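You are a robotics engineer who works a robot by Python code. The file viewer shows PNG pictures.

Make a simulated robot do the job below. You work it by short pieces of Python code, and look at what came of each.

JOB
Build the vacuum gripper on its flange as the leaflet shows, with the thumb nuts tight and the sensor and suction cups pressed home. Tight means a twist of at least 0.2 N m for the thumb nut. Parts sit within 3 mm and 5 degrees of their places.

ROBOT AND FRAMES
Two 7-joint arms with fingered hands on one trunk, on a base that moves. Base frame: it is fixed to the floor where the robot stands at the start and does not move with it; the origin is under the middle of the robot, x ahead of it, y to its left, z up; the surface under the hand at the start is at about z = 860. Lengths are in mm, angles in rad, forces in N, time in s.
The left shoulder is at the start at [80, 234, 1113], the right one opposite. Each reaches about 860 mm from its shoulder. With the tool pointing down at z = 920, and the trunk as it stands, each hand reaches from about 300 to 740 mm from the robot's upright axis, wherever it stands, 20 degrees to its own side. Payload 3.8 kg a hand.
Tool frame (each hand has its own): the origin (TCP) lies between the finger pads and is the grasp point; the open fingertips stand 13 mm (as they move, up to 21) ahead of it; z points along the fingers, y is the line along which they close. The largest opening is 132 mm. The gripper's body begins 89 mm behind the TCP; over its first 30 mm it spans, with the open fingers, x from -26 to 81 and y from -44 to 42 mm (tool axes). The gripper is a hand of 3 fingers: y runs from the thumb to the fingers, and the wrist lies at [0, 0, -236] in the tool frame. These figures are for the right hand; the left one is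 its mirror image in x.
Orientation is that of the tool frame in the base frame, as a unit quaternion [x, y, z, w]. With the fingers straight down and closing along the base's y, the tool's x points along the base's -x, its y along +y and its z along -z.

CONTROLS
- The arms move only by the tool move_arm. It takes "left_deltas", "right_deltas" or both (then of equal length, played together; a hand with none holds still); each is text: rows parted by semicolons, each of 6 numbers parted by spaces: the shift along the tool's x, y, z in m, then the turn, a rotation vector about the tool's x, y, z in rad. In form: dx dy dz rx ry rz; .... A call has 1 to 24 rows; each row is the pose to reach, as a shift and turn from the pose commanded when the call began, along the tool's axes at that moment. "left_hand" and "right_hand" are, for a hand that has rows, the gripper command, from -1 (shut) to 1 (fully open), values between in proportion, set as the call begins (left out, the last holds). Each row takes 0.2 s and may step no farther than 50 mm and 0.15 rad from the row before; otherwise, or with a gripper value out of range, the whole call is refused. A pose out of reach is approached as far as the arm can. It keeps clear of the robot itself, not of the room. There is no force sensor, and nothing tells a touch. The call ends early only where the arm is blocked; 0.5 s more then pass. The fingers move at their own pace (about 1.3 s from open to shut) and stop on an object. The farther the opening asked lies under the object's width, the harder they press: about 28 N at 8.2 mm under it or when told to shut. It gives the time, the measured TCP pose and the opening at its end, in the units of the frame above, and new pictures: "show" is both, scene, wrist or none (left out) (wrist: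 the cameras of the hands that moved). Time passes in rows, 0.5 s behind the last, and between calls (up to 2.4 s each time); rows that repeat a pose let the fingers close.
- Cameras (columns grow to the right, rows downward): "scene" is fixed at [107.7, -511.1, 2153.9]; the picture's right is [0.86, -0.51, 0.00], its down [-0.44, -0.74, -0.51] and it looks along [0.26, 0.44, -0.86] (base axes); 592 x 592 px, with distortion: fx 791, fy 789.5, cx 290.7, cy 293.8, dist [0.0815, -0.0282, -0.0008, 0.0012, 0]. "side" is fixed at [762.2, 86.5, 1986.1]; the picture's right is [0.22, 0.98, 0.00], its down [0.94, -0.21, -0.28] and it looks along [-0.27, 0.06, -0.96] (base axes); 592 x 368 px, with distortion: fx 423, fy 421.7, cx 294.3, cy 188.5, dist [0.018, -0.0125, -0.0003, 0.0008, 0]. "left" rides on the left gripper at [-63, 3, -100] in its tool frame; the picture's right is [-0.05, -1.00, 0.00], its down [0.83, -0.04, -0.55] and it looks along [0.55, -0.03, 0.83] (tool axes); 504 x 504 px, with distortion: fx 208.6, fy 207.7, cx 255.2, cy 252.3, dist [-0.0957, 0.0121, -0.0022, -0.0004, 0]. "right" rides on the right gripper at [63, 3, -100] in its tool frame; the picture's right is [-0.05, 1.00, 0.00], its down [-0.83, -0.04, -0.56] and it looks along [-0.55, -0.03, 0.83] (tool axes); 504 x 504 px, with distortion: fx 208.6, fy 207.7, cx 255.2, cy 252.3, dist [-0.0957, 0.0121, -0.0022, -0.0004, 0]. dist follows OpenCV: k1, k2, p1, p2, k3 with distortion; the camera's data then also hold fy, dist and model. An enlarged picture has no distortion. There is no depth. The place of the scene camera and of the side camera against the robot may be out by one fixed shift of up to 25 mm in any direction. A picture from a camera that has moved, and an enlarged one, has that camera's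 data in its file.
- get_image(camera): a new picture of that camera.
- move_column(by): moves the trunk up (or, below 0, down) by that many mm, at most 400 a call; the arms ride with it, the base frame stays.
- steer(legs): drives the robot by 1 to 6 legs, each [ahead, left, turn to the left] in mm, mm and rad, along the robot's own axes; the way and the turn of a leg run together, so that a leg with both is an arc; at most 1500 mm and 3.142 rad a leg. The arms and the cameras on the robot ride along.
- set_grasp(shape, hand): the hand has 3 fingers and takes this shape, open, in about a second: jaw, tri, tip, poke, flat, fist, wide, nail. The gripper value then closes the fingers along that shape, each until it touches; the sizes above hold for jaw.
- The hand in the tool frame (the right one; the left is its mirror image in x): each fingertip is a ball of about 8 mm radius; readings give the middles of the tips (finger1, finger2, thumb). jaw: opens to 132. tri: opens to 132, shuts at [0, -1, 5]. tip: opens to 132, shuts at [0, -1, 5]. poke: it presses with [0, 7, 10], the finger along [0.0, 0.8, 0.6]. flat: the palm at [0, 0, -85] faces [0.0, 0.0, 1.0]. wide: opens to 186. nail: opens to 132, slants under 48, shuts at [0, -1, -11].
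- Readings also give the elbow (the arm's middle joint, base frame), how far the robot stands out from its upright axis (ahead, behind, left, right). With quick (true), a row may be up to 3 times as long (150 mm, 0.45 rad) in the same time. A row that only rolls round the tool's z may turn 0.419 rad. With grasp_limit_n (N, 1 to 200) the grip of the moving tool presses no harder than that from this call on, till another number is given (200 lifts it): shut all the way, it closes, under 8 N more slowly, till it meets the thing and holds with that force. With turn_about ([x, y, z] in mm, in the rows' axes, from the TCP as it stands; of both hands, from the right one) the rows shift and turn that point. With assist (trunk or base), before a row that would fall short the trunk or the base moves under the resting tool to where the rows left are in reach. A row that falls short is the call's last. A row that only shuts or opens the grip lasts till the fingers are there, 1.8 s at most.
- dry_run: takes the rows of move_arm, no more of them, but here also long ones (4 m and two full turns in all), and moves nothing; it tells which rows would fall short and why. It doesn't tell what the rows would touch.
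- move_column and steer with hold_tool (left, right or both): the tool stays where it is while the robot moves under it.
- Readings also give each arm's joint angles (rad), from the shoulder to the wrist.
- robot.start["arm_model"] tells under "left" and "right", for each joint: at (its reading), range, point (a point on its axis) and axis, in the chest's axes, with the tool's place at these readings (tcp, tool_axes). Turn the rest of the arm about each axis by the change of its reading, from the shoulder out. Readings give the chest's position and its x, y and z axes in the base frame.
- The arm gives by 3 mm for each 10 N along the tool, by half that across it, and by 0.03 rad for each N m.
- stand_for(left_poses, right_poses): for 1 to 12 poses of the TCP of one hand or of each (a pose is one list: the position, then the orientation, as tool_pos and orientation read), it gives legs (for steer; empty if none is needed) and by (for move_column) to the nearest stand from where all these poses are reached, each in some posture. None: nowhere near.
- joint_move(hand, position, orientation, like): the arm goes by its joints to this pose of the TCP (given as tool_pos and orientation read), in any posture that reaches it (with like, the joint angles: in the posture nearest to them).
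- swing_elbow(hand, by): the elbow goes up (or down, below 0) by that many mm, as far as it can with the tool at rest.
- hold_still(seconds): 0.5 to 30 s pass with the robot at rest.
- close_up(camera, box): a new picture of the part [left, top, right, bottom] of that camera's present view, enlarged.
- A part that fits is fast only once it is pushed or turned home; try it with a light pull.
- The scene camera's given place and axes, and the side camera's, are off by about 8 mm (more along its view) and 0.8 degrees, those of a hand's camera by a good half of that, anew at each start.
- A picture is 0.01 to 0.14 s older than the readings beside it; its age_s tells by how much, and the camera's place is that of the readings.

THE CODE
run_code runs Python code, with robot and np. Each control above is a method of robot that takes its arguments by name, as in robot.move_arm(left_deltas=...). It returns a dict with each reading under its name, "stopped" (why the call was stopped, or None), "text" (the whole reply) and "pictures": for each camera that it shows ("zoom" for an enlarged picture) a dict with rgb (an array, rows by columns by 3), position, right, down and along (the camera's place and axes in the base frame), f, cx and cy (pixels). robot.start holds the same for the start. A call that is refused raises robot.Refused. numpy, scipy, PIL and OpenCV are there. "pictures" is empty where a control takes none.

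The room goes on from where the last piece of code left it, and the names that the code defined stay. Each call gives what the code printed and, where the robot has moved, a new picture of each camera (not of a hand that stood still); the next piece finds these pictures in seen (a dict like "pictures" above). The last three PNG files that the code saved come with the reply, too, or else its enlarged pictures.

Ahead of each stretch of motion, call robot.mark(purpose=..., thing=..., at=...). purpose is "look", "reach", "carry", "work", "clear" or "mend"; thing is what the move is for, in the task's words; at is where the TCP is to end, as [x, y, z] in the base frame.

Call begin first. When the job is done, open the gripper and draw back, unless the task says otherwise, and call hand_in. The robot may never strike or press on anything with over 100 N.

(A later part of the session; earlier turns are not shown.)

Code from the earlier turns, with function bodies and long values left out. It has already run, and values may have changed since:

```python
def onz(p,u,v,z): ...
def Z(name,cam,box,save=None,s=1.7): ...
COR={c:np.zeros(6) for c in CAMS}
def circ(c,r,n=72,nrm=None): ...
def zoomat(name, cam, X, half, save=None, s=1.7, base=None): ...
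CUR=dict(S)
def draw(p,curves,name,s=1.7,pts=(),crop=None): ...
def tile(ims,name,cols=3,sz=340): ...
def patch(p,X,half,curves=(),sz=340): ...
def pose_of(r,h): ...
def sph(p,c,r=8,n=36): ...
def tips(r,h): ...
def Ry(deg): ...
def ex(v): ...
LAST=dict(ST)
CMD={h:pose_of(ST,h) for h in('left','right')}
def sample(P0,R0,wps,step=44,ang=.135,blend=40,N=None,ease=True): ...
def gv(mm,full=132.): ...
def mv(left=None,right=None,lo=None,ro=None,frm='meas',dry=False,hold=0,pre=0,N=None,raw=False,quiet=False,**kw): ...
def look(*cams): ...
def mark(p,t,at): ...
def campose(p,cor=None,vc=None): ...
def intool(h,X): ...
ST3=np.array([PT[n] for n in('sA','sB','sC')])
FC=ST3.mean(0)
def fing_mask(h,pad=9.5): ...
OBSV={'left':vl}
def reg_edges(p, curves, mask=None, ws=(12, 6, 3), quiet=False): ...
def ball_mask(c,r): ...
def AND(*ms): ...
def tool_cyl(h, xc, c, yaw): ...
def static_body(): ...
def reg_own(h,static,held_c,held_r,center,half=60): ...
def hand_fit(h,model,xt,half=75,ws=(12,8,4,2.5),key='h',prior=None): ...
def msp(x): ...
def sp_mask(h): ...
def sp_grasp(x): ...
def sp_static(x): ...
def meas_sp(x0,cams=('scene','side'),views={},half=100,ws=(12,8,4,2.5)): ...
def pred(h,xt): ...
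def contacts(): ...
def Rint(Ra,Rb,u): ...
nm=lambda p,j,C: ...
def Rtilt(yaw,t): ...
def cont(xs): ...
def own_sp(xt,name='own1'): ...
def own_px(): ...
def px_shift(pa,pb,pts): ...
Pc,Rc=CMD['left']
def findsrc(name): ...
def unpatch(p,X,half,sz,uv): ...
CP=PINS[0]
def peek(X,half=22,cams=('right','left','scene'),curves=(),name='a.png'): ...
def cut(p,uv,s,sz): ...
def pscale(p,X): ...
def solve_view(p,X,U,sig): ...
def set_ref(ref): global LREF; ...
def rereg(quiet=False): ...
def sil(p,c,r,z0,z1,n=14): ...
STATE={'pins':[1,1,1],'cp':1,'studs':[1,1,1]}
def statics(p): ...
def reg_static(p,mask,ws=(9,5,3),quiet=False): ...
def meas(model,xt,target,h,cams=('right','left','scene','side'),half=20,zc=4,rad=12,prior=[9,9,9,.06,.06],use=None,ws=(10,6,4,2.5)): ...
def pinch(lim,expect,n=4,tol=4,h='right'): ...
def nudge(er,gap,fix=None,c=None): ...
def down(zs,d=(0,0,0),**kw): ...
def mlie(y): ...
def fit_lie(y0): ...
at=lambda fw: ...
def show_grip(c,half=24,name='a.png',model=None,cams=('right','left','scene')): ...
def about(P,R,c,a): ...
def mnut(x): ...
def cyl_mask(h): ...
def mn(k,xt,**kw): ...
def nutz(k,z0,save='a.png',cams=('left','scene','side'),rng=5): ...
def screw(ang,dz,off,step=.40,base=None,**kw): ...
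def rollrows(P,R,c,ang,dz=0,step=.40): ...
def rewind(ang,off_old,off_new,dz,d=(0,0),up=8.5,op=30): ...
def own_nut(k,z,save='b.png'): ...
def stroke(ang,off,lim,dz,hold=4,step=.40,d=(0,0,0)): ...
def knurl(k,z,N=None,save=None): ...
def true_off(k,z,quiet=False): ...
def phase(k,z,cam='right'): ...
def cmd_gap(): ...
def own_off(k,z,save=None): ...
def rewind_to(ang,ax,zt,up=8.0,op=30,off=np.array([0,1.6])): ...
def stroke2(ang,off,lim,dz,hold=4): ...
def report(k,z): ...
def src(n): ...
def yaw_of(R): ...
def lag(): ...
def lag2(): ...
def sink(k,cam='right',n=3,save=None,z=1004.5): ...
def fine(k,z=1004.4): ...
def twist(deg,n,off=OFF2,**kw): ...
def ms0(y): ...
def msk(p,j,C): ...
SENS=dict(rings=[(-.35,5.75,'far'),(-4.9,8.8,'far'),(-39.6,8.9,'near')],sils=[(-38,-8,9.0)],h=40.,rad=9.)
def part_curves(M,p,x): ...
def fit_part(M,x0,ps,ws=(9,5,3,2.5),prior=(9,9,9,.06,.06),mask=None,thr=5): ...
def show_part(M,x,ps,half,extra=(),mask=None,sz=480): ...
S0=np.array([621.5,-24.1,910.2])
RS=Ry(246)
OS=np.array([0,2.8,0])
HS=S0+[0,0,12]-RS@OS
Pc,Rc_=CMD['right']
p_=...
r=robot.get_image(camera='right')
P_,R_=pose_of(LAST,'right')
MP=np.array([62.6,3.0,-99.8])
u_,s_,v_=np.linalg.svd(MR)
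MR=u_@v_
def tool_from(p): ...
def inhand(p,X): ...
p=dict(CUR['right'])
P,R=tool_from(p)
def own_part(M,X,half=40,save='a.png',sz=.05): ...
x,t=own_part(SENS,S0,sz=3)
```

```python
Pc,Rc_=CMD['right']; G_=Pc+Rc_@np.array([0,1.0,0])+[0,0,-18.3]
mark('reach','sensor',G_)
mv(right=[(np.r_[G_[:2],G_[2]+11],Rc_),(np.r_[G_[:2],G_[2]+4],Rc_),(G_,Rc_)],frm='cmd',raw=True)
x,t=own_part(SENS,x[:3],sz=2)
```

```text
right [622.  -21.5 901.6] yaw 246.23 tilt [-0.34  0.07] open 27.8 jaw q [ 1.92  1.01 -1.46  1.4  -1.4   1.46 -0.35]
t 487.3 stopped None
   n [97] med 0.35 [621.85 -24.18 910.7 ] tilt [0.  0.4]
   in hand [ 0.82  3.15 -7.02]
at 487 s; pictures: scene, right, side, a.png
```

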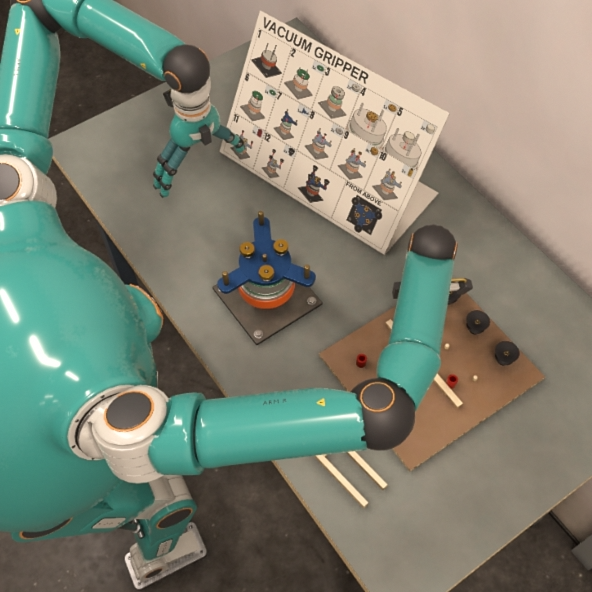

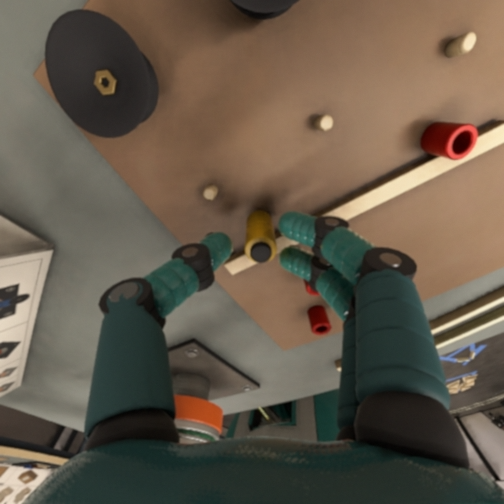

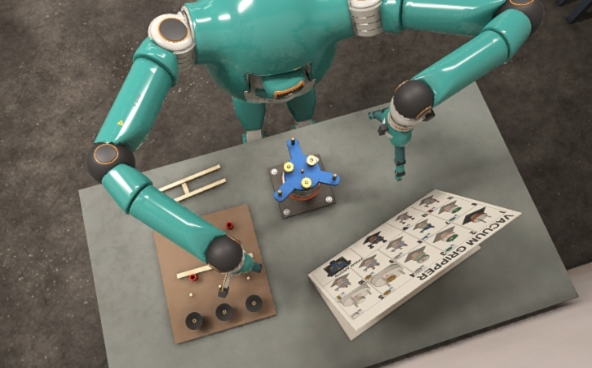

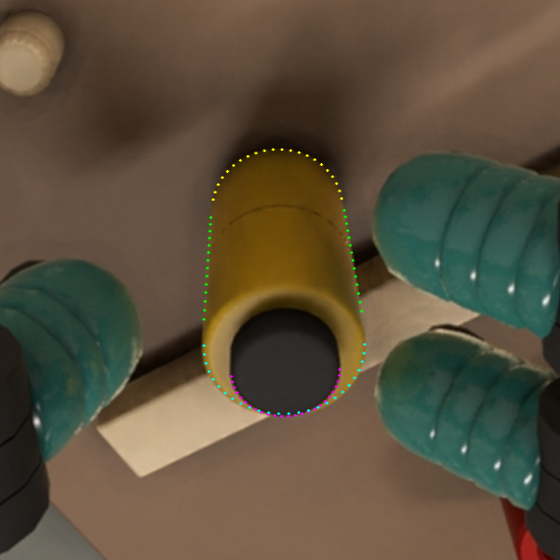

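```python
ok=pinch(7.5,11,4,tol=4)
OBSV['right']=None; look('right'); pr=zoomat('op','right',x[:3]-[0,0,20],40); fm=fing_mask('right',9.5)
x=fit_part(SENS,x,[pr],ws=(14,7,3,2.5),prior=(9,9,.5,.05,.05),mask=fm); print(inhand(CUR['right'],x[:3]).round(2)); tile(show_part(SENS,x,[pr],34,mask=fm,sz=560),'a.png',1,560)
```

```text
right [622.  -21.4 901.9] yaw 246.23 tilt [-0.34  0.07] open 10.1 jaw q [ 1.92  1.01 -1.46  1.4  -1.4   1.46 -0.35]
t 488.9 stopped None
  tips [[12.0, 13.2, 5.4], [-11.3, 10.7, 4.5], [-0.2, -13.6, 4.5]]
   n [67] med 0.29 [623.9  -24.47 912.61] tilt [1.3 2.3]
[ 2.82  2.7  -8.76]
at 489 s; pictures: scene, right, side, a.png
```

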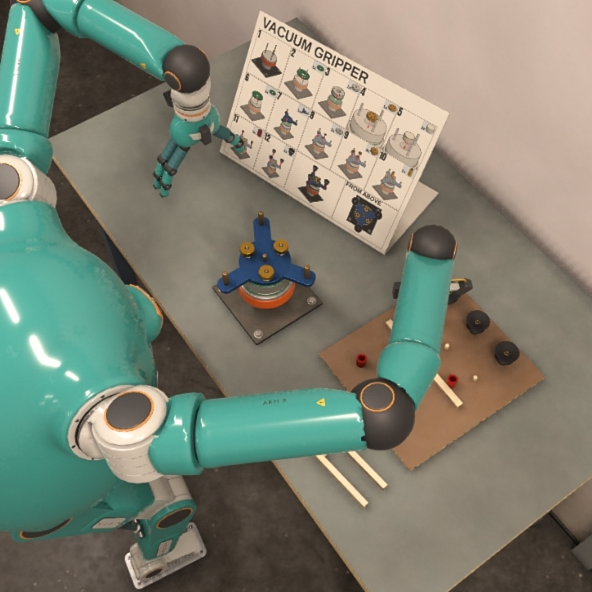

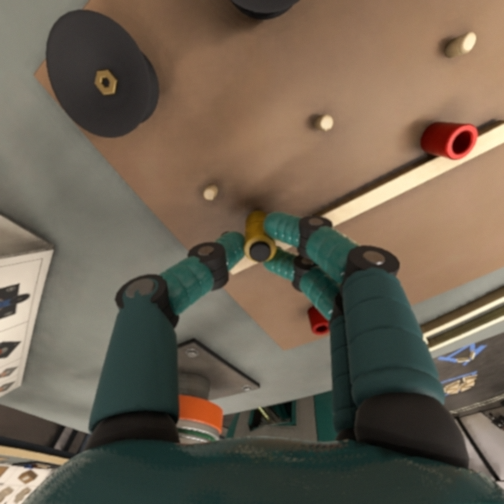

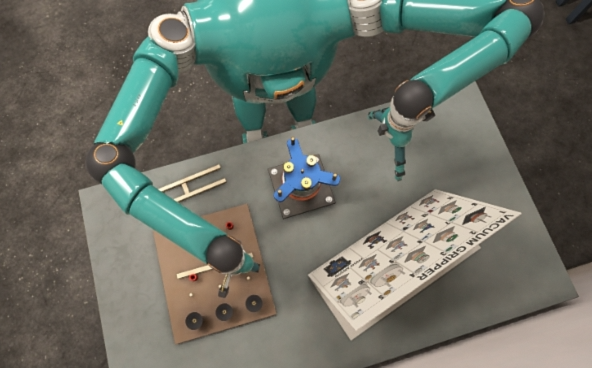

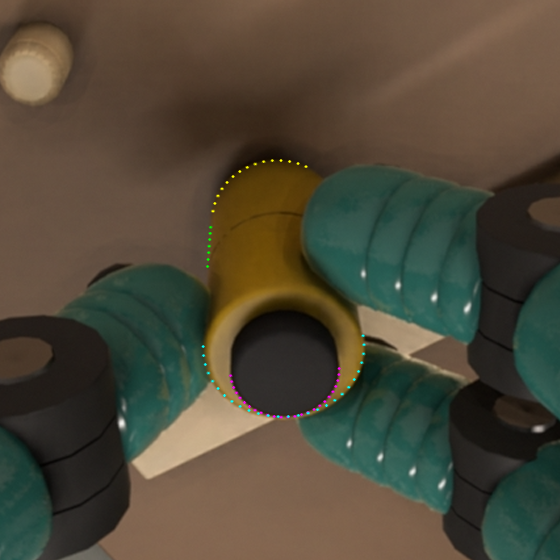

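```python
pa=Z('w_e','right',[205,190,315,300])
P_,R_=pose_of(LAST,'right'); XS=(np.array([1.0,2.7,-7.3]),R_.T@ex([x[3],x[4],0])[:,2])
HS2=tool_cyl('right',XS,CP+[0,0,40+8],246)
mark('carry','sensor',HS2[0])
Pc,Rc_=CMD['right']
p_=[(Pc+[0,0,z],Rc_) for z in(2,7,16)]
p_+=sample(Pc+[0,0,16],Rc_,[(Pc+[-6,3,52],Rc_),(np.array([530,25,1005.]),Rc_)],step=18,ang=.08,blend=22)
print(len(p_))
mv(right=p_,frm='cmd',raw=True); print(LAST['right_fingertips'])
pb=Z('w_e','right',[205,190,315,300]); tile([pa['rgb'],pb['rgb']],'a.png',2,504)
```

```text
13
right [ 529.4   26.6 1004.2] yaw 246.10 tilt [-0.22  0.05] open 10.0 jaw q [ 2.13  1.12 -1.4   1.76 -1.25  1.6  -0.04]
t 491.9 stopped None
[[12.0, 13.2, 5.4], [-11.3, 10.7, 4.5], [-0.2, -13.6, 4.5]]
at 492 s; pictures: scene, right, side, a.png
```

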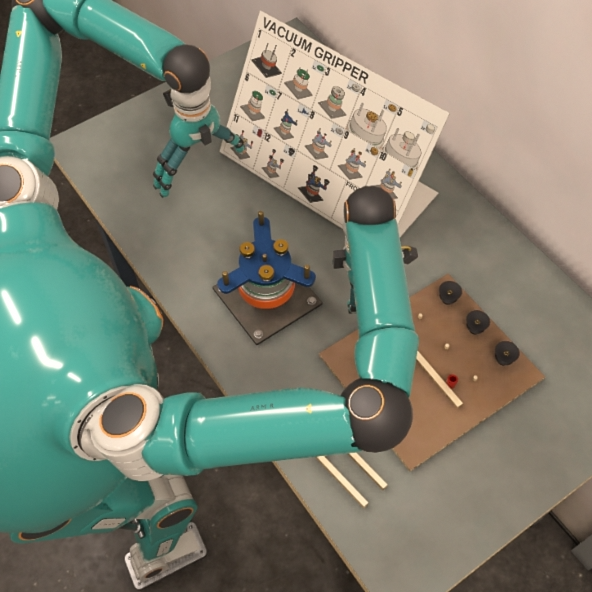

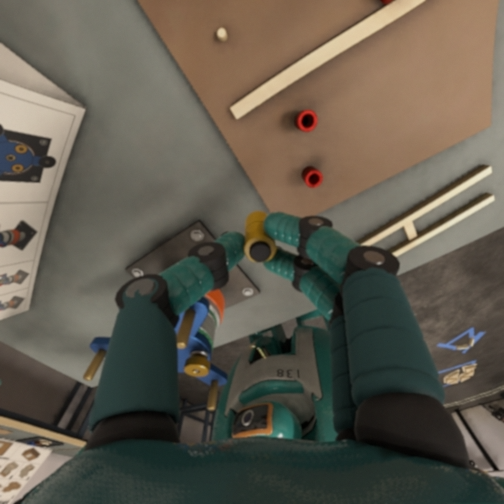

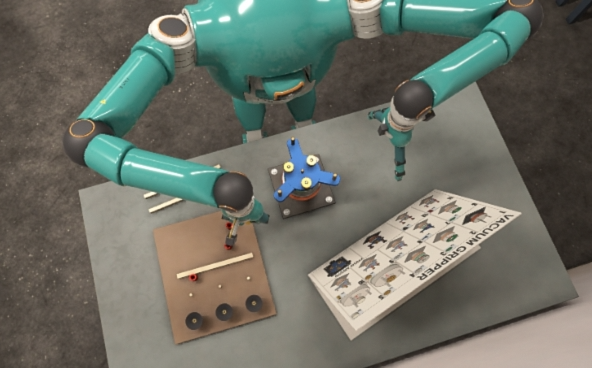

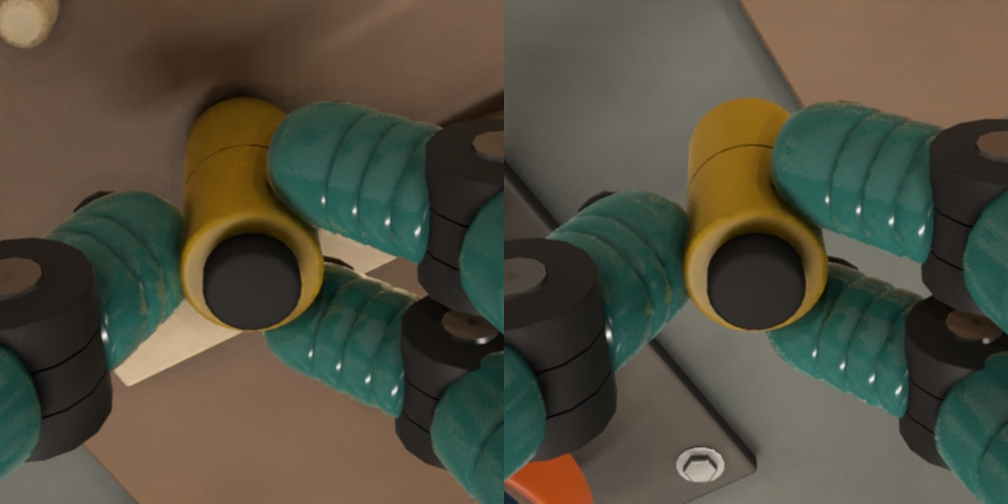

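```python
_statics0=statics if '_statics0' not in globals() else _statics0
def statics(p):
    out=_statics0(p); o,_=campose(p)
    for a in ST3:
        out.append((circ(np.r_[a[:2],1004.13],4.0,24),np.ones(24,bool)))
        C=circ(np.r_[a[:2],1003.75],12.42,40); out.append((C,((o-C)*(C-C.mean(0))).sum(1)<0))
    return out
def cyl_block(M,x,pad=1.5):
    n=ex([x[3],x[4],0])[:,2]; ms=[ball_mask(x[:3]-n*z,M['rad']+pad) for z in np.linspace(3,M['h']-3,6)]
    return lambda p,C:np.all([m(p,C) for m in ms],0)
def mp(M,xt,target,cams=('right','left','scene'),use=None,half=None,prior=(9,9,9,.06,.06),ws=(14,7,4,2.5),reg=True):
    rereg(); look('right','scene','side'); P,R=pose_of(LAST,'right'); c=P+R@xt[0]; n=R@xt[1]; x0=np.r_[c,-n[1],n[0]]; half=half or M['h']*.5+12
    fm=fing_mask('right',10)
    pr=zoomat('regR','right',np.r_[(np.array(target[:2])+FC[:2])/2,1000],85); OBSV['right']=reg_static(pr,AND(fing_mask('right',11),cyl_block(M,x0,3))) if reg else None
    ps=[zoomat('m'+k,k,c-[0,0,M['h']/2],half+8) for k in cams]
    for q in ps: q['view']=OBSV.get(q['cam'])
    x=fit_part(M,x0,[q for q in ps if use is None or q['cam'] in use],ws=ws,prior=prior,mask=fm)
    n=ex([x[3],x[4],0])[:,2]; b=x[:3]-M['h']*n; print('bottom - target',(b-target).round(2))
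    tile(show_part(M,x,ps,half,extra=[circ(target,2.5,12)],mask=fm)+[draw(pr,[C[m] for C,m in statics(pr) if m.any()],None,1)],'a.png',2 if len(cams)==3 else 3,480)
    return x,b-target,(R.T@(x[:3]-P),R.T@n)
Pc,Rc_=CMD['right']
p_=sample(Pc,Rc_,[(np.array([455,75,1052.]),HS2[1]),(HS2[0]+[2,-22,10],HS2[1]),HS2],step=18,ang=.08,blend=25)
print(len(p_)); print(np.array([p[0] for p in p_]).round(0))
mv(right=p_,frm='cmd',raw=True)
x,er,XS2=mp(SENS,XS,CP,use=('right','left'))
```

```text
13
[[ 522.   30. 1010.]
 [ 509.   39. 1018.]
 [ 496.   47. 1026.]
 [ 483.   56. 1034.]
 [ 471.   65. 1042.]
 [ 459.   77. 1049.]
 [ 452.   92. 1052.]
 [ 449.  110. 1052.]
 [ 446.  127. 1052.]
 [ 443.  144. 1052.]
 [ 440.  161. 1049.]
 [ 439.  174. 1045.]
 [ 438.  181. 1042.]]
right [ 438.4  181.7 1040.7] yaw 246.09 tilt [ 1.83 -1.32] open 10.4 jaw q [ 2.32  0.76 -1.35  1.82 -1.16  1.59  0.42]
t 494.9 stopped None
  left view: n 20 shift [ 0.  -0.2] res 0.2
  own view: n 120 [ 0.63  0.88 -0.09] [ 0.12 -0.08  0.15]
   n [61, 46] med 0.37 [ 438.27  178.79 1048.87] tilt [-0.5 -3.1]
bottom - target [2.37 0.43 7.87]
at 495 s; pictures: scene, right, side, a.png
```

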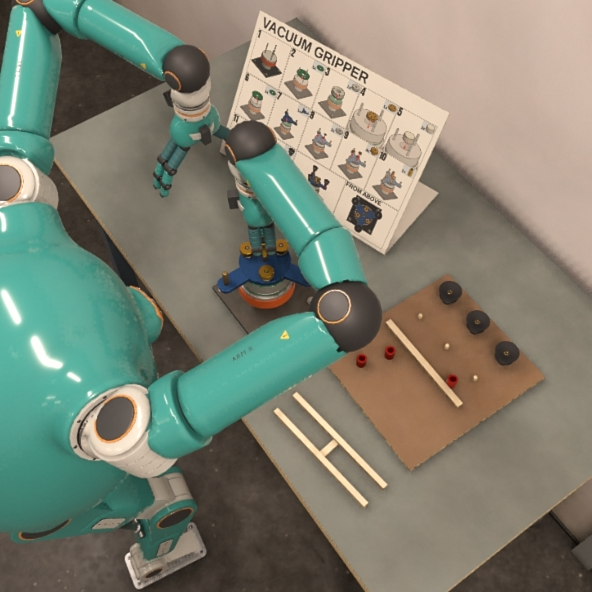

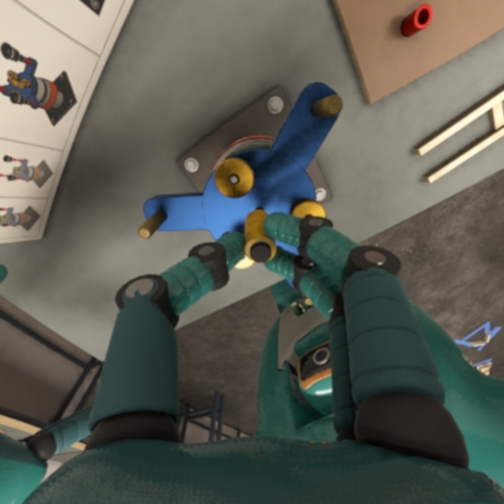

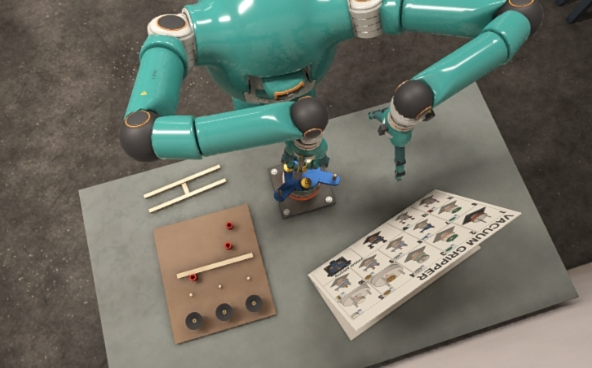

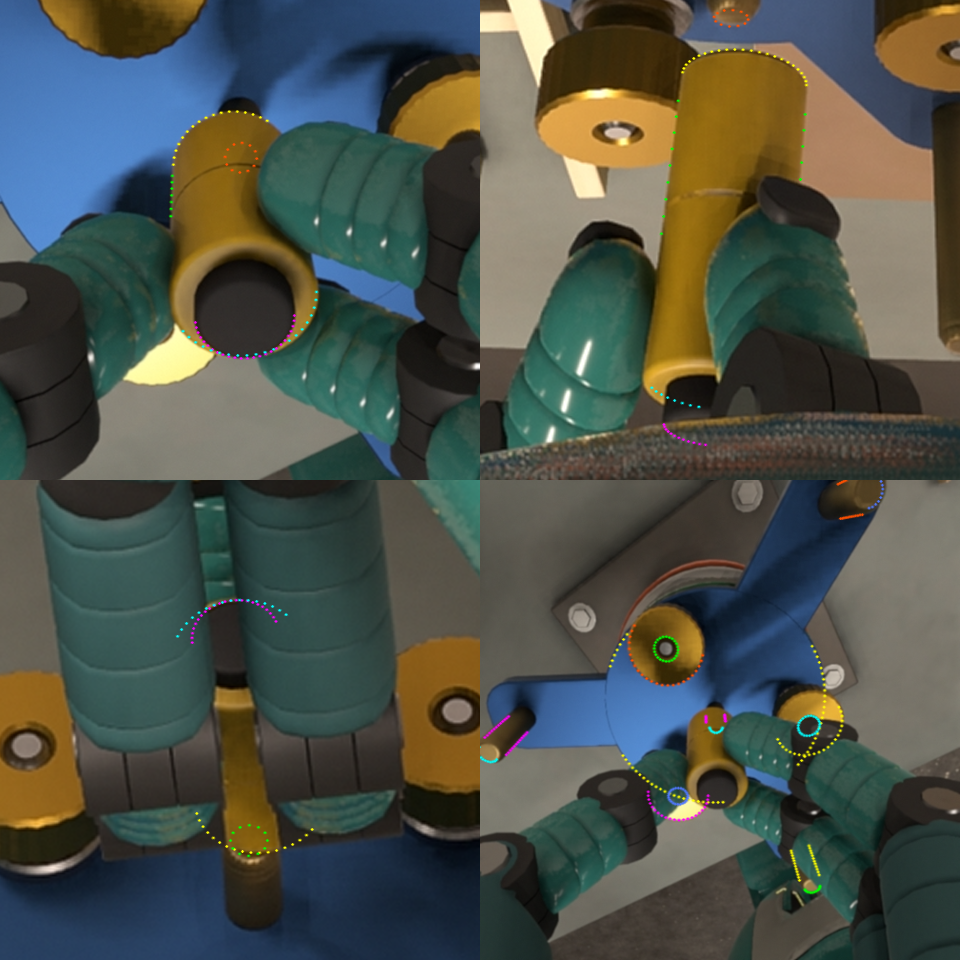

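```python
nudge(er*[.95,.95,1],2.6,fix=x[3:5],c=CP+er)
x,er,XS2=mp(SENS,XS2,CP,use=('right','left'))
```

```text
right [ 437.9  181.7 1036.3] yaw 246.22 tilt [-1.06 -0.6 ] open 11.2 jaw q [ 2.3   0.76 -1.35  1.79 -1.14  1.59  0.39]
t 495.5 stopped None
  left view: n 21 shift [-0.8  0.1] res 0.39
  own view: n 116 [0.15 0.1  0.23] [ 0.03 -0.05  0.14]
   n [68, 50] med 0.29 [ 438.76  177.21 1044.03] tilt [1.6 0.5]
bottom - target [0.35 0.33 2.99]
at 496 s; pictures: scene, right, side, a.png
```

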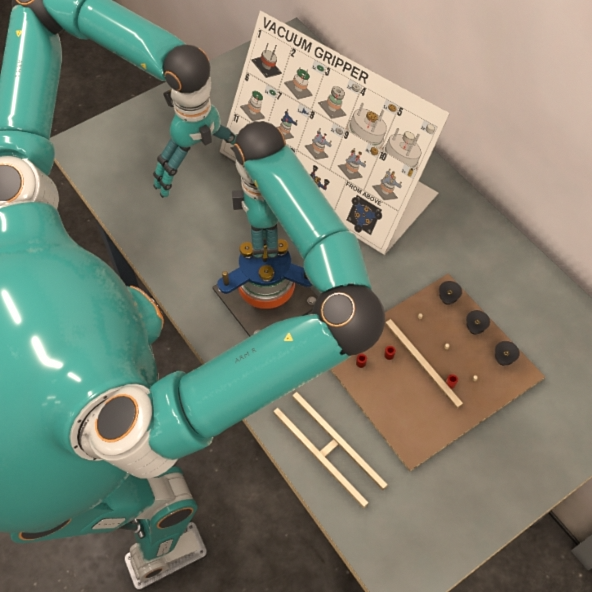

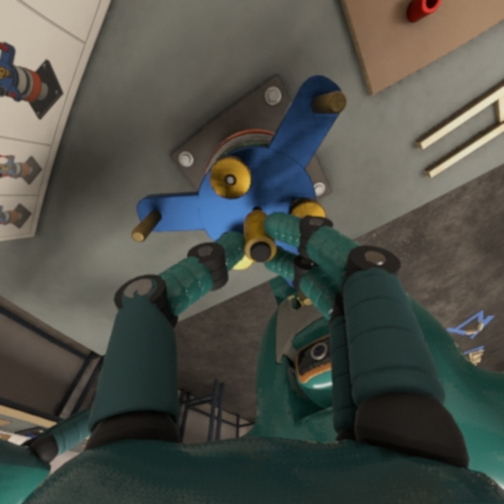

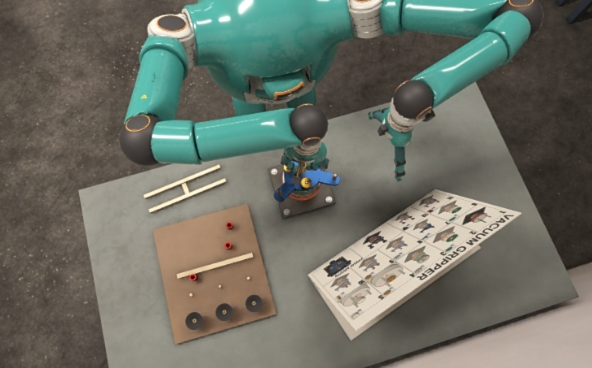

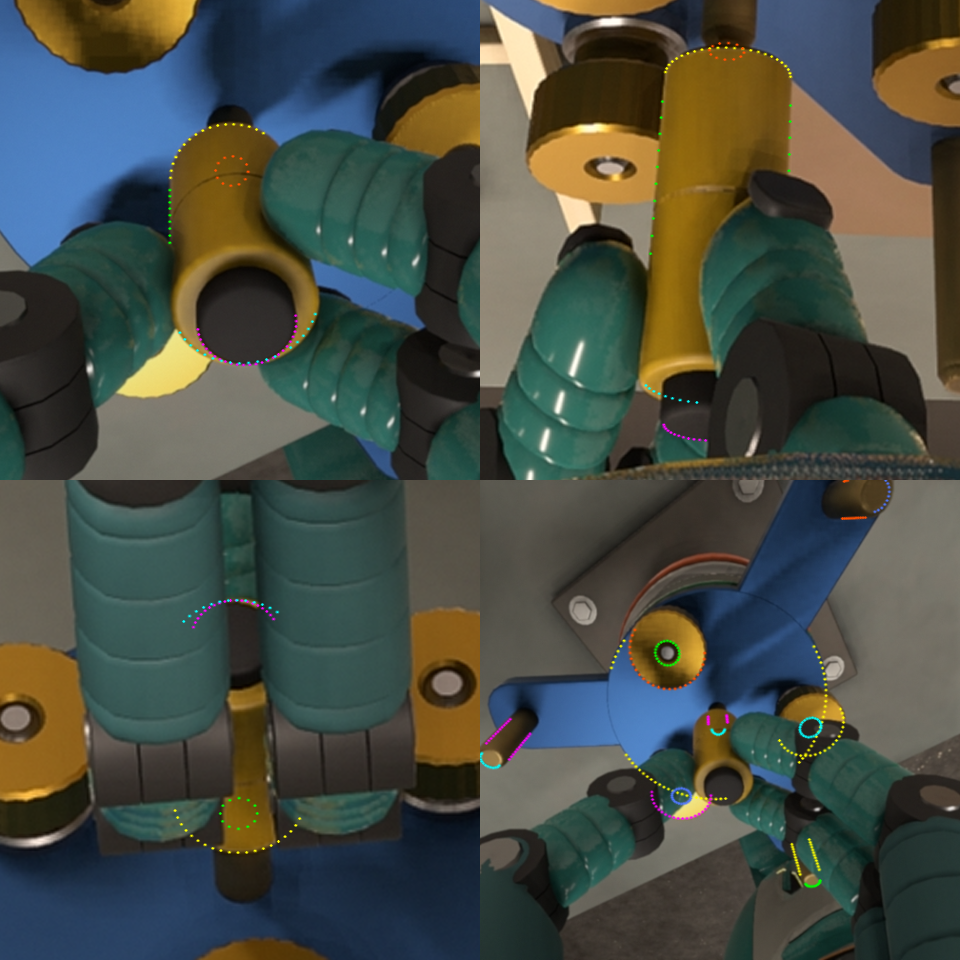

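```python
print(cmd_gap().round(1))
mark('carry','sensor',CMD['right'][0]-[0,0,18])
down([2,4,6.5,9.5,12.5,15],d=(-.3,0,0))
x,er,XS3=mp(SENS,XS2,CP,use=('right','left')); print(cmd_gap().round(1),XS3[0].round(1),XS2[0].round(1))
```

```text
[ 0.5 -0.6 -0. ]
right [ 437.4  180.3 1019.6] yaw 246.22 tilt [-1.06 -0.6 ] open 10.5 jaw q [ 2.25  0.75 -1.36  1.82 -1.18  1.56  0.4 ]
t 497.1 stopped None
  tips [[11.6, 11.9, 4.4], [-11.9, 9.8, 5.3], [-0.5, -12.0, 2.9]]
  left view: n 21 shift [ 0.6 -0.8] res 0.13
  own view: n 126 [0.78 1.7  0.87] [ 0.13 -0.09  0.18]
   n [58, 42] med 0.35 [ 437.59  176.91 1028.73] tilt [ 1.7 -0.6]
bottom - target [ -0.02   0.1  -12.3 ]
[0.9 0.3 1.9] [ 1.4  3.2 -9.1] [ 2.5  3.9 -7.7]
at 497 s; pictures: scene, right, side, a.png
```

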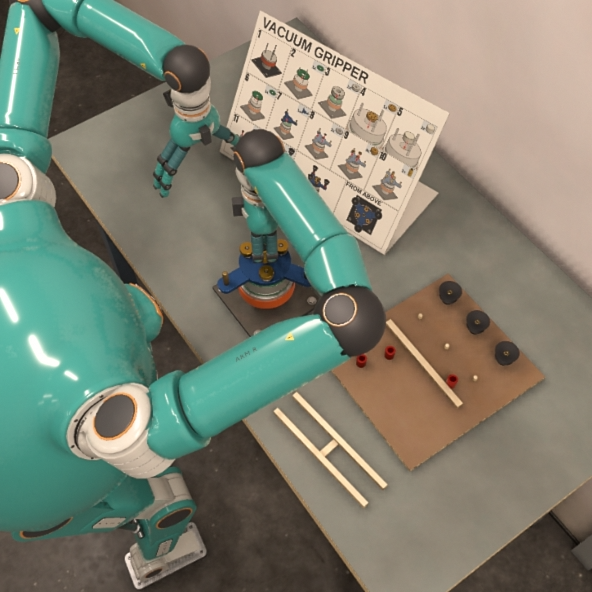

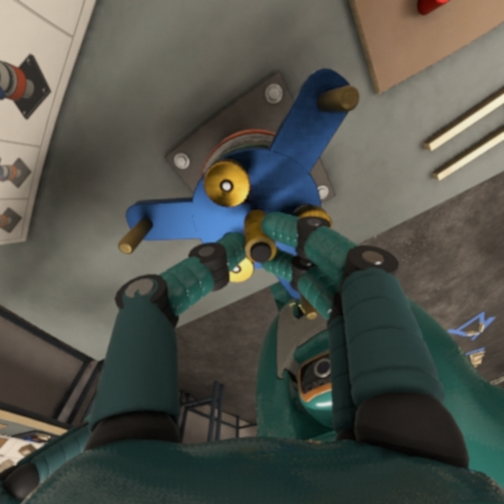

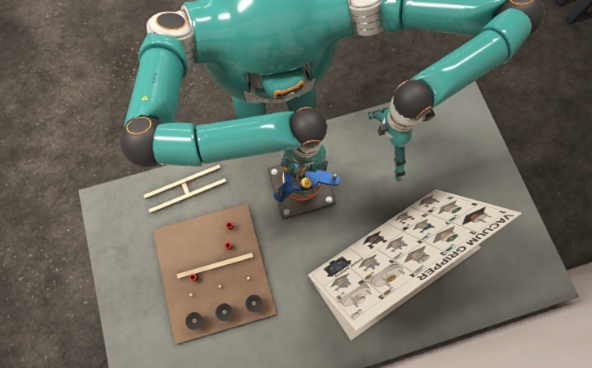

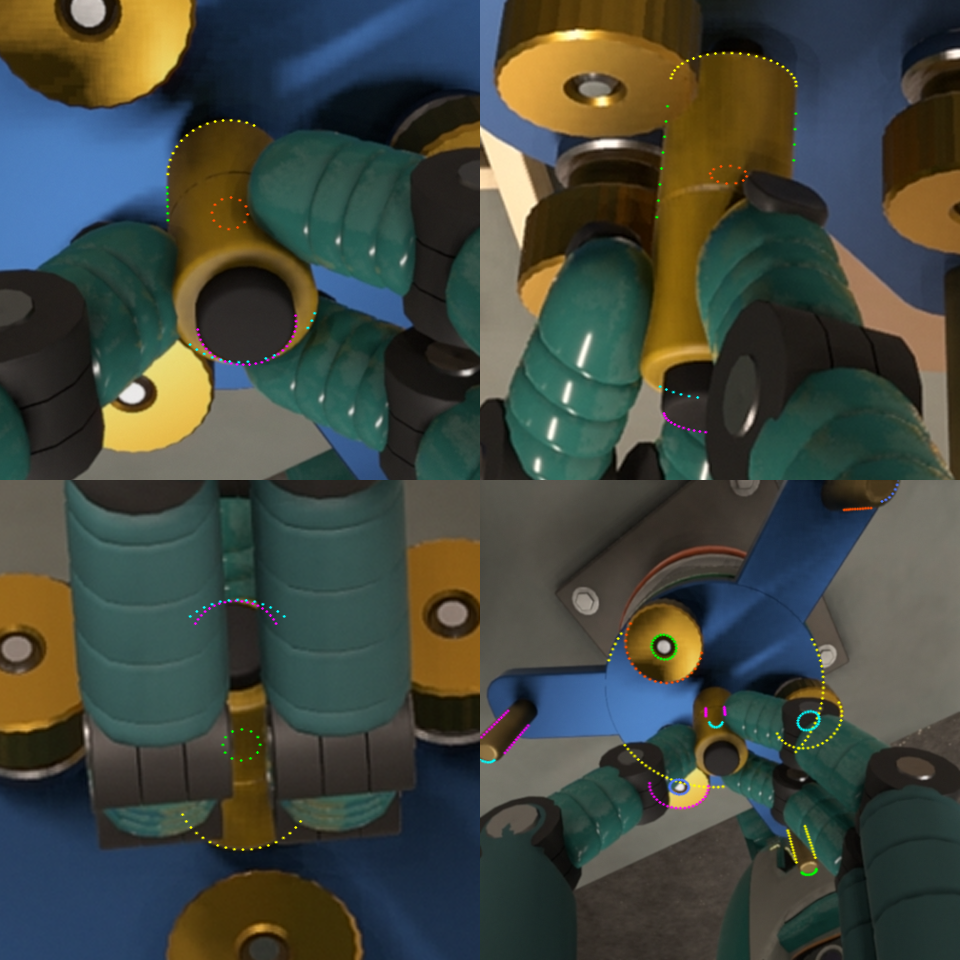

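```python
mark('work','sensor',CMD['right'][0]-[0,0,7])
down([0,0,2,4,6,7.5],d=(.2,.5,0),grasp_limit_n=20)
x,er,XS3=mp(SENS,XS2,CP,use=('right','left')); print(cmd_gap().round(1),XS3[0].round(1),XS2[0].round(1))
```

```text
right [ 437.2  180.4 1017.9] yaw 246.36 tilt [-1.44 -0.75] open 8.2 jaw q [ 2.24  0.75 -1.36  1.81 -1.18  1.56  0.39]
t 498.7 stopped None
  tips [[12.0, 11.1, 4.0], [-12.3, 7.5, 3.9], [0.7, -6.8, 1.1]]
  left view: n 19 shift [ 1.3 -0.3] res 0.43
  own view: n 124 [ 1.03  0.79 -0.3 ] [ 0.13 -0.09  0.28]
   n [22, 15] med 0.32 [ 437.97  176.19 1025.66] tilt [3.6 0.5]
bottom - target [ -0.47   0.69 -15.32]
[ 1.   1.  -4.3] [ 2.3  3.7 -7.7] [ 2.5  3.9 -7.7]
at 499 s; pictures: scene, side, a.png
```

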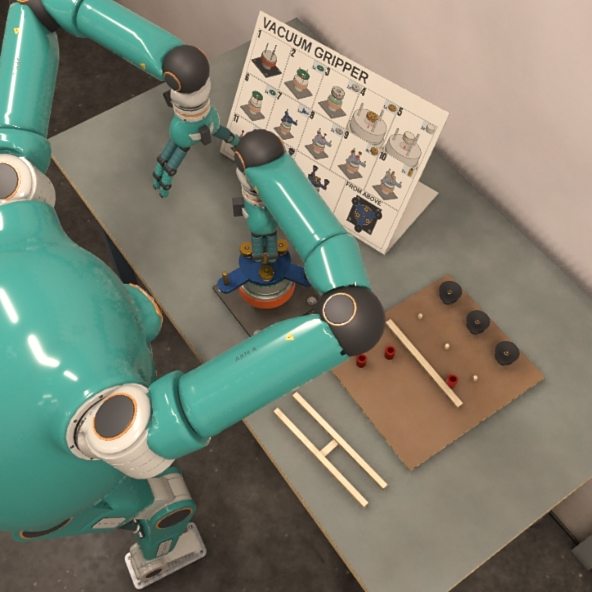

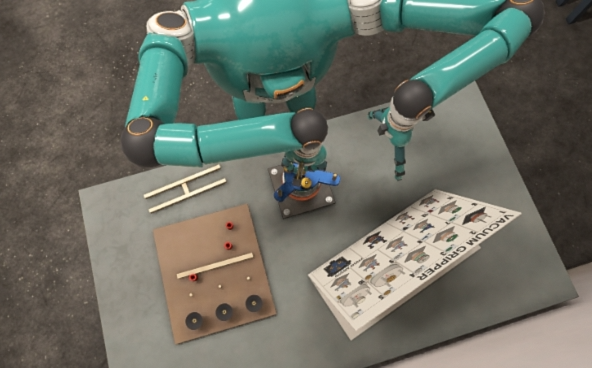

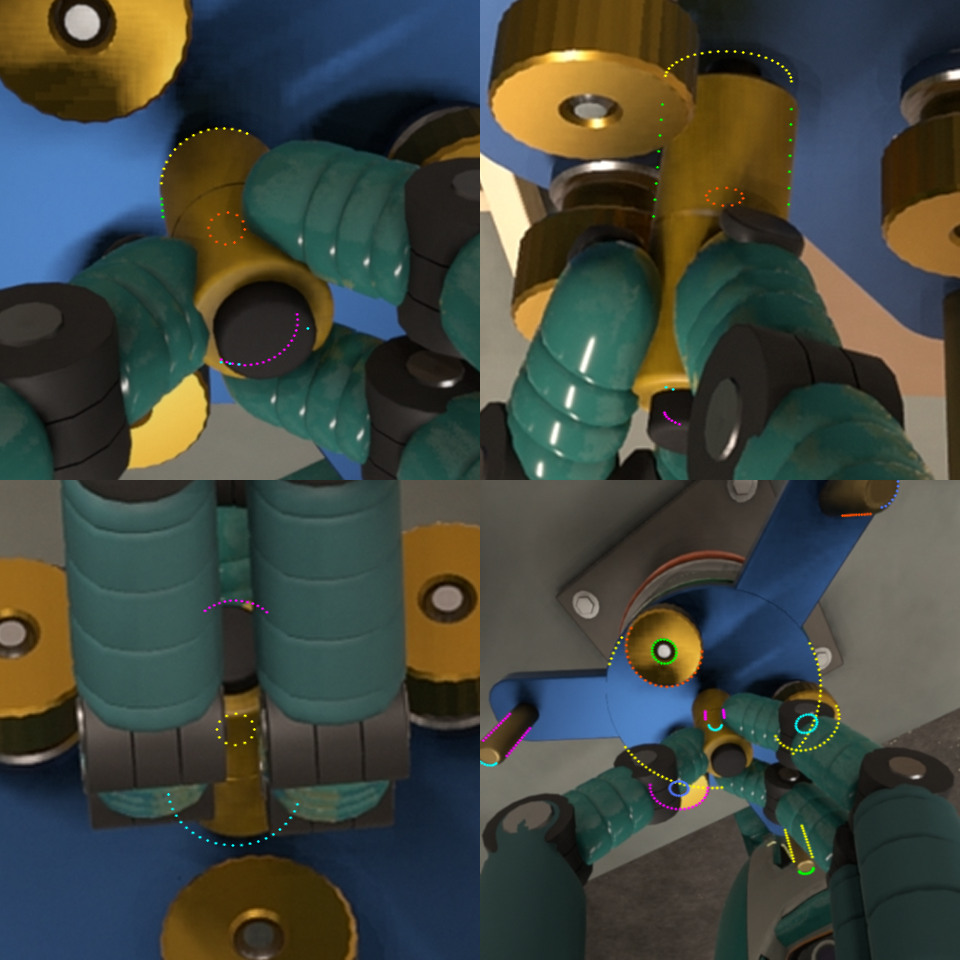

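```python
down([-4.3],grasp_limit_n=6)
Pc,Rc_=CMD['right']; R1=Ry(246); TH=np.array([0,-20.8,0])
PP=np.r_[CP[:2],1028.7+13+6]-R1@TH
mark('reach','sensor',PP)
p_=[(Pc,Rc_),(Pc+[0,0,6],Rc_),(Pc+[0,0,19],R1),(np.r_[Pc[:2]*.8+PP[:2]*.2,1047],R1),(np.r_[Pc[:2]*.3+PP[:2]*.7,1048.5],R1),(PP,R1)]
mv(right=p_,frm='cmd',raw=True,ro=gv(25)); print(LAST['right_fingertips'])
def msens(z0=1028.5,half=32):
    rereg(True); look('right','scene','side'); c=np.r_[CP[:2],z0]; fm=fing_mask('right',10); x0=np.r_[c,0,0]
    pr=zoomat('regR','right',np.r_[FC[:2],1000],85); OBSV['right']=reg_static(pr,AND(fing_mask('right',11),cyl_block(SENS,x0,3)),quiet=True)
    ps=[zoomat('m'+k,k,c-[0,0,14],half+8) for k in('right','left','scene')]
    for q in ps: q['view']=OBSV.get(q['cam'])
    x=fit_part(SENS,x0,ps[:2],ws=(22,12,6,3,2.5),mask=fm); T=tips(LAST,'right')
    tile([patch(q,c-[0,0,14],half,[C[m&fm(q,C)] for C,m in part_curves(SENS,q,x) if (m&fm(q,C)).any()]+[sph(q,T[2],8.7)],480) for q in ps],'a.png',3,480); print('thumb - cap',(T[2]-x[:3]).round(1)); return x
STATE['cp']=0
x=msens()
```

```text
right [ 438.8  182.2 1017. ] yaw 246.22 tilt [-1.47 -0.86] open 6.5 jaw q [ 2.24  0.74 -1.36  1.81 -1.18  1.56  0.39]
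t 499.5 stopped None
  tips [[12.0, 11.2, 4.6], [-11.2, 7.8, 4.8], [-0.5, -8.3, 1.9]]
right [ 430.5  158.2 1048.7] yaw 246.23 tilt [-0.09  0.14] open 24.6 jaw q [ 2.27  0.84 -1.31  1.88 -1.14  1.59  0.4 ]
t 502.0 stopped None
[[11.3, 19.7, 4.6], [-12.5, 19.5, 5.4], [-0.3, -22.1, 4.6]]
   n [60, 78] med 0.29 [ 438.    178.6  1024.97] tilt [-0.1  0.1]
thumb - cap [ 1.1 -0.  19.2]
at 502 s; pictures: scene, right, side, a.png
```

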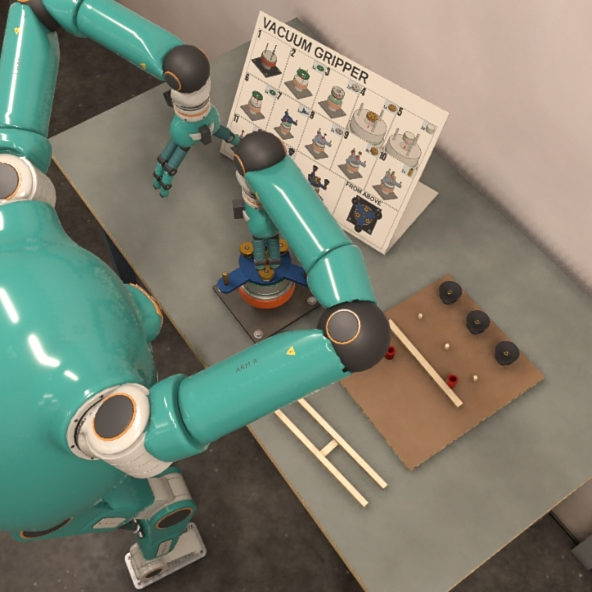

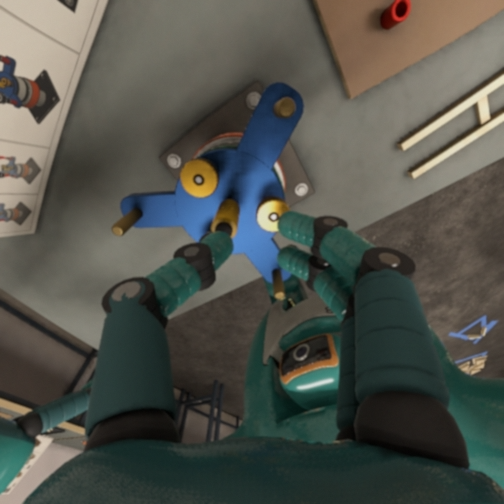

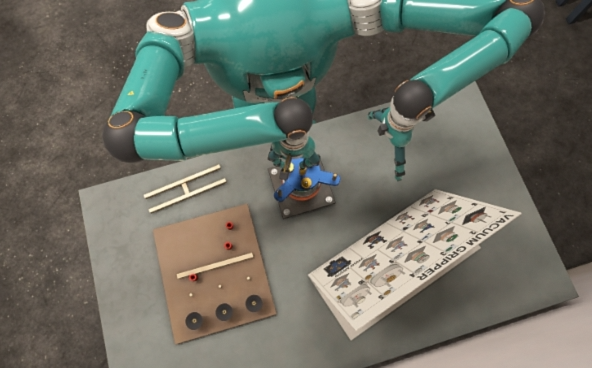

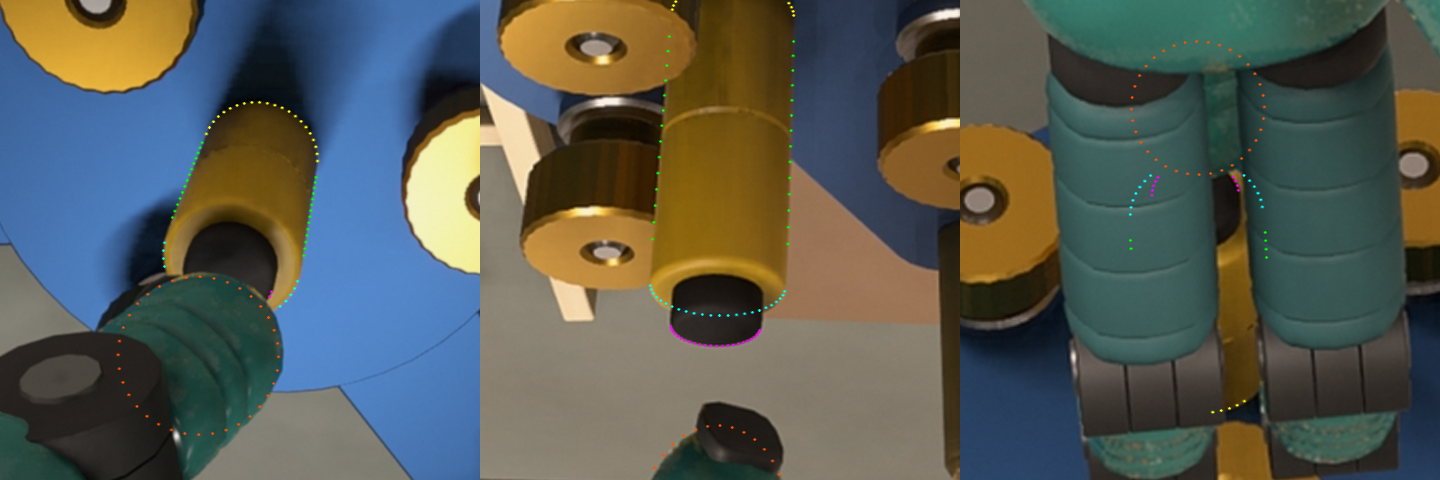

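```python
mark('work','sensor',CMD['right'][0]-[0,0,18])
down([5,9,12,15,17.5],d=(-1.2,-.8,0),grasp_limit_n=200); print('gap',cmd_gap().round(1))
x=msens(1025)
```

```text
right [ 429.7  159.4 1038.4] yaw 246.10 tilt [0.53 0.83] open 25.2 jaw q [ 2.25  0.84 -1.32  1.91 -1.17  1.56  0.42]
t 503.5 stopped None
  tips [[11.3, 19.7, 4.6], [-12.5, 19.5, 5.4], [0.3, -19.9, 2.5]]
gap [-0.5 -1.7 -7.8]
   n [55, 66] med 0.23 [ 438.18  178.13 1025.17] tilt [-0.3  0.1]
thumb - cap [-0.1 -0.6 11.1]
at 504 s; pictures: scene, right, side, a.png
```

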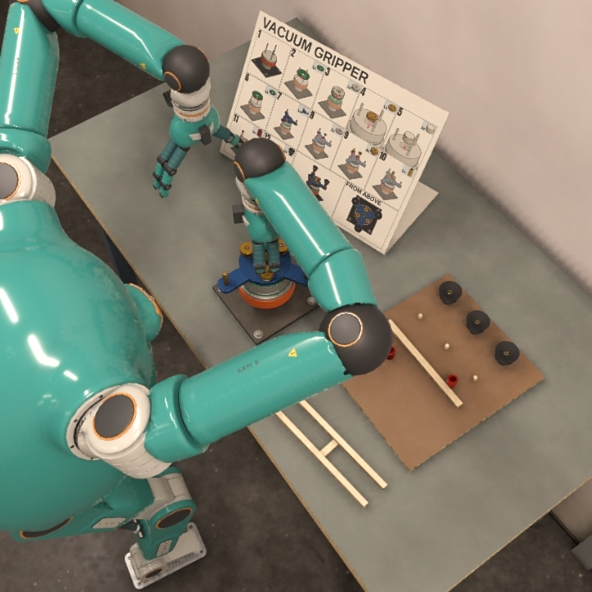

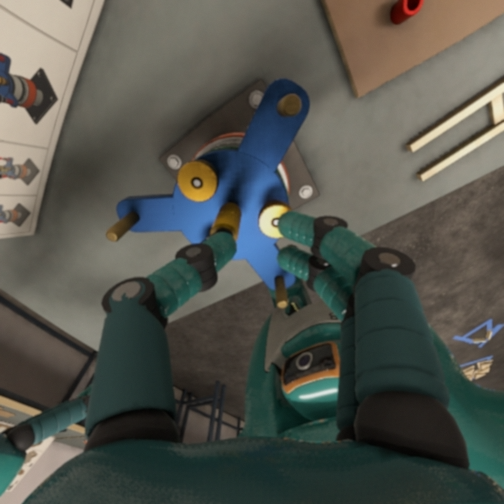

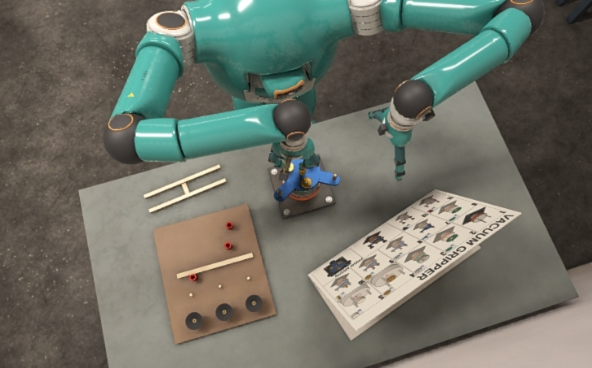

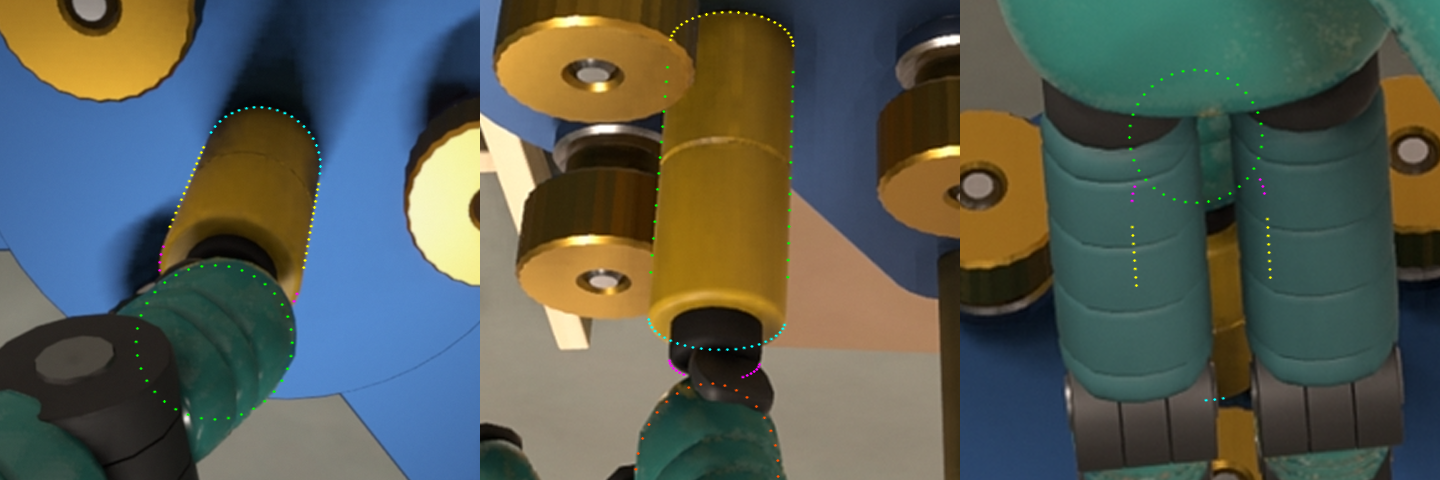

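```python
Pc,Rc_=CMD['right']
mv(right=[(Pc+[0,0,4],Rc_),(Pc+Rc_@[4,0,0]+[0,0,4.5],Rc_)],frm='cmd',raw=True); print('gap',(Rc_.T@cmd_gap()).round(1),LAST['right_fingertips'])
x=msens(1025)
```

```text
right [ 430.1  158.  1038.3] yaw 246.46 tilt [0.12 0.56] open 25.0 jaw q [ 2.25  0.84 -1.32  1.9  -1.16  1.57  0.4 ]
t 504.4 stopped None
gap [3.2 0.9 3.6] [[11.3, 19.7, 4.6], [-12.5, 19.5, 5.4], [-1.3, -22.2, 3.8]]
   n [54, 62] med 0.2 [ 438.4   177.91 1024.96] tilt [-0.3  0.4]
thumb - cap [-0.6  1.   9.8]
at 504 s; pictures: scene, side, a.png
```

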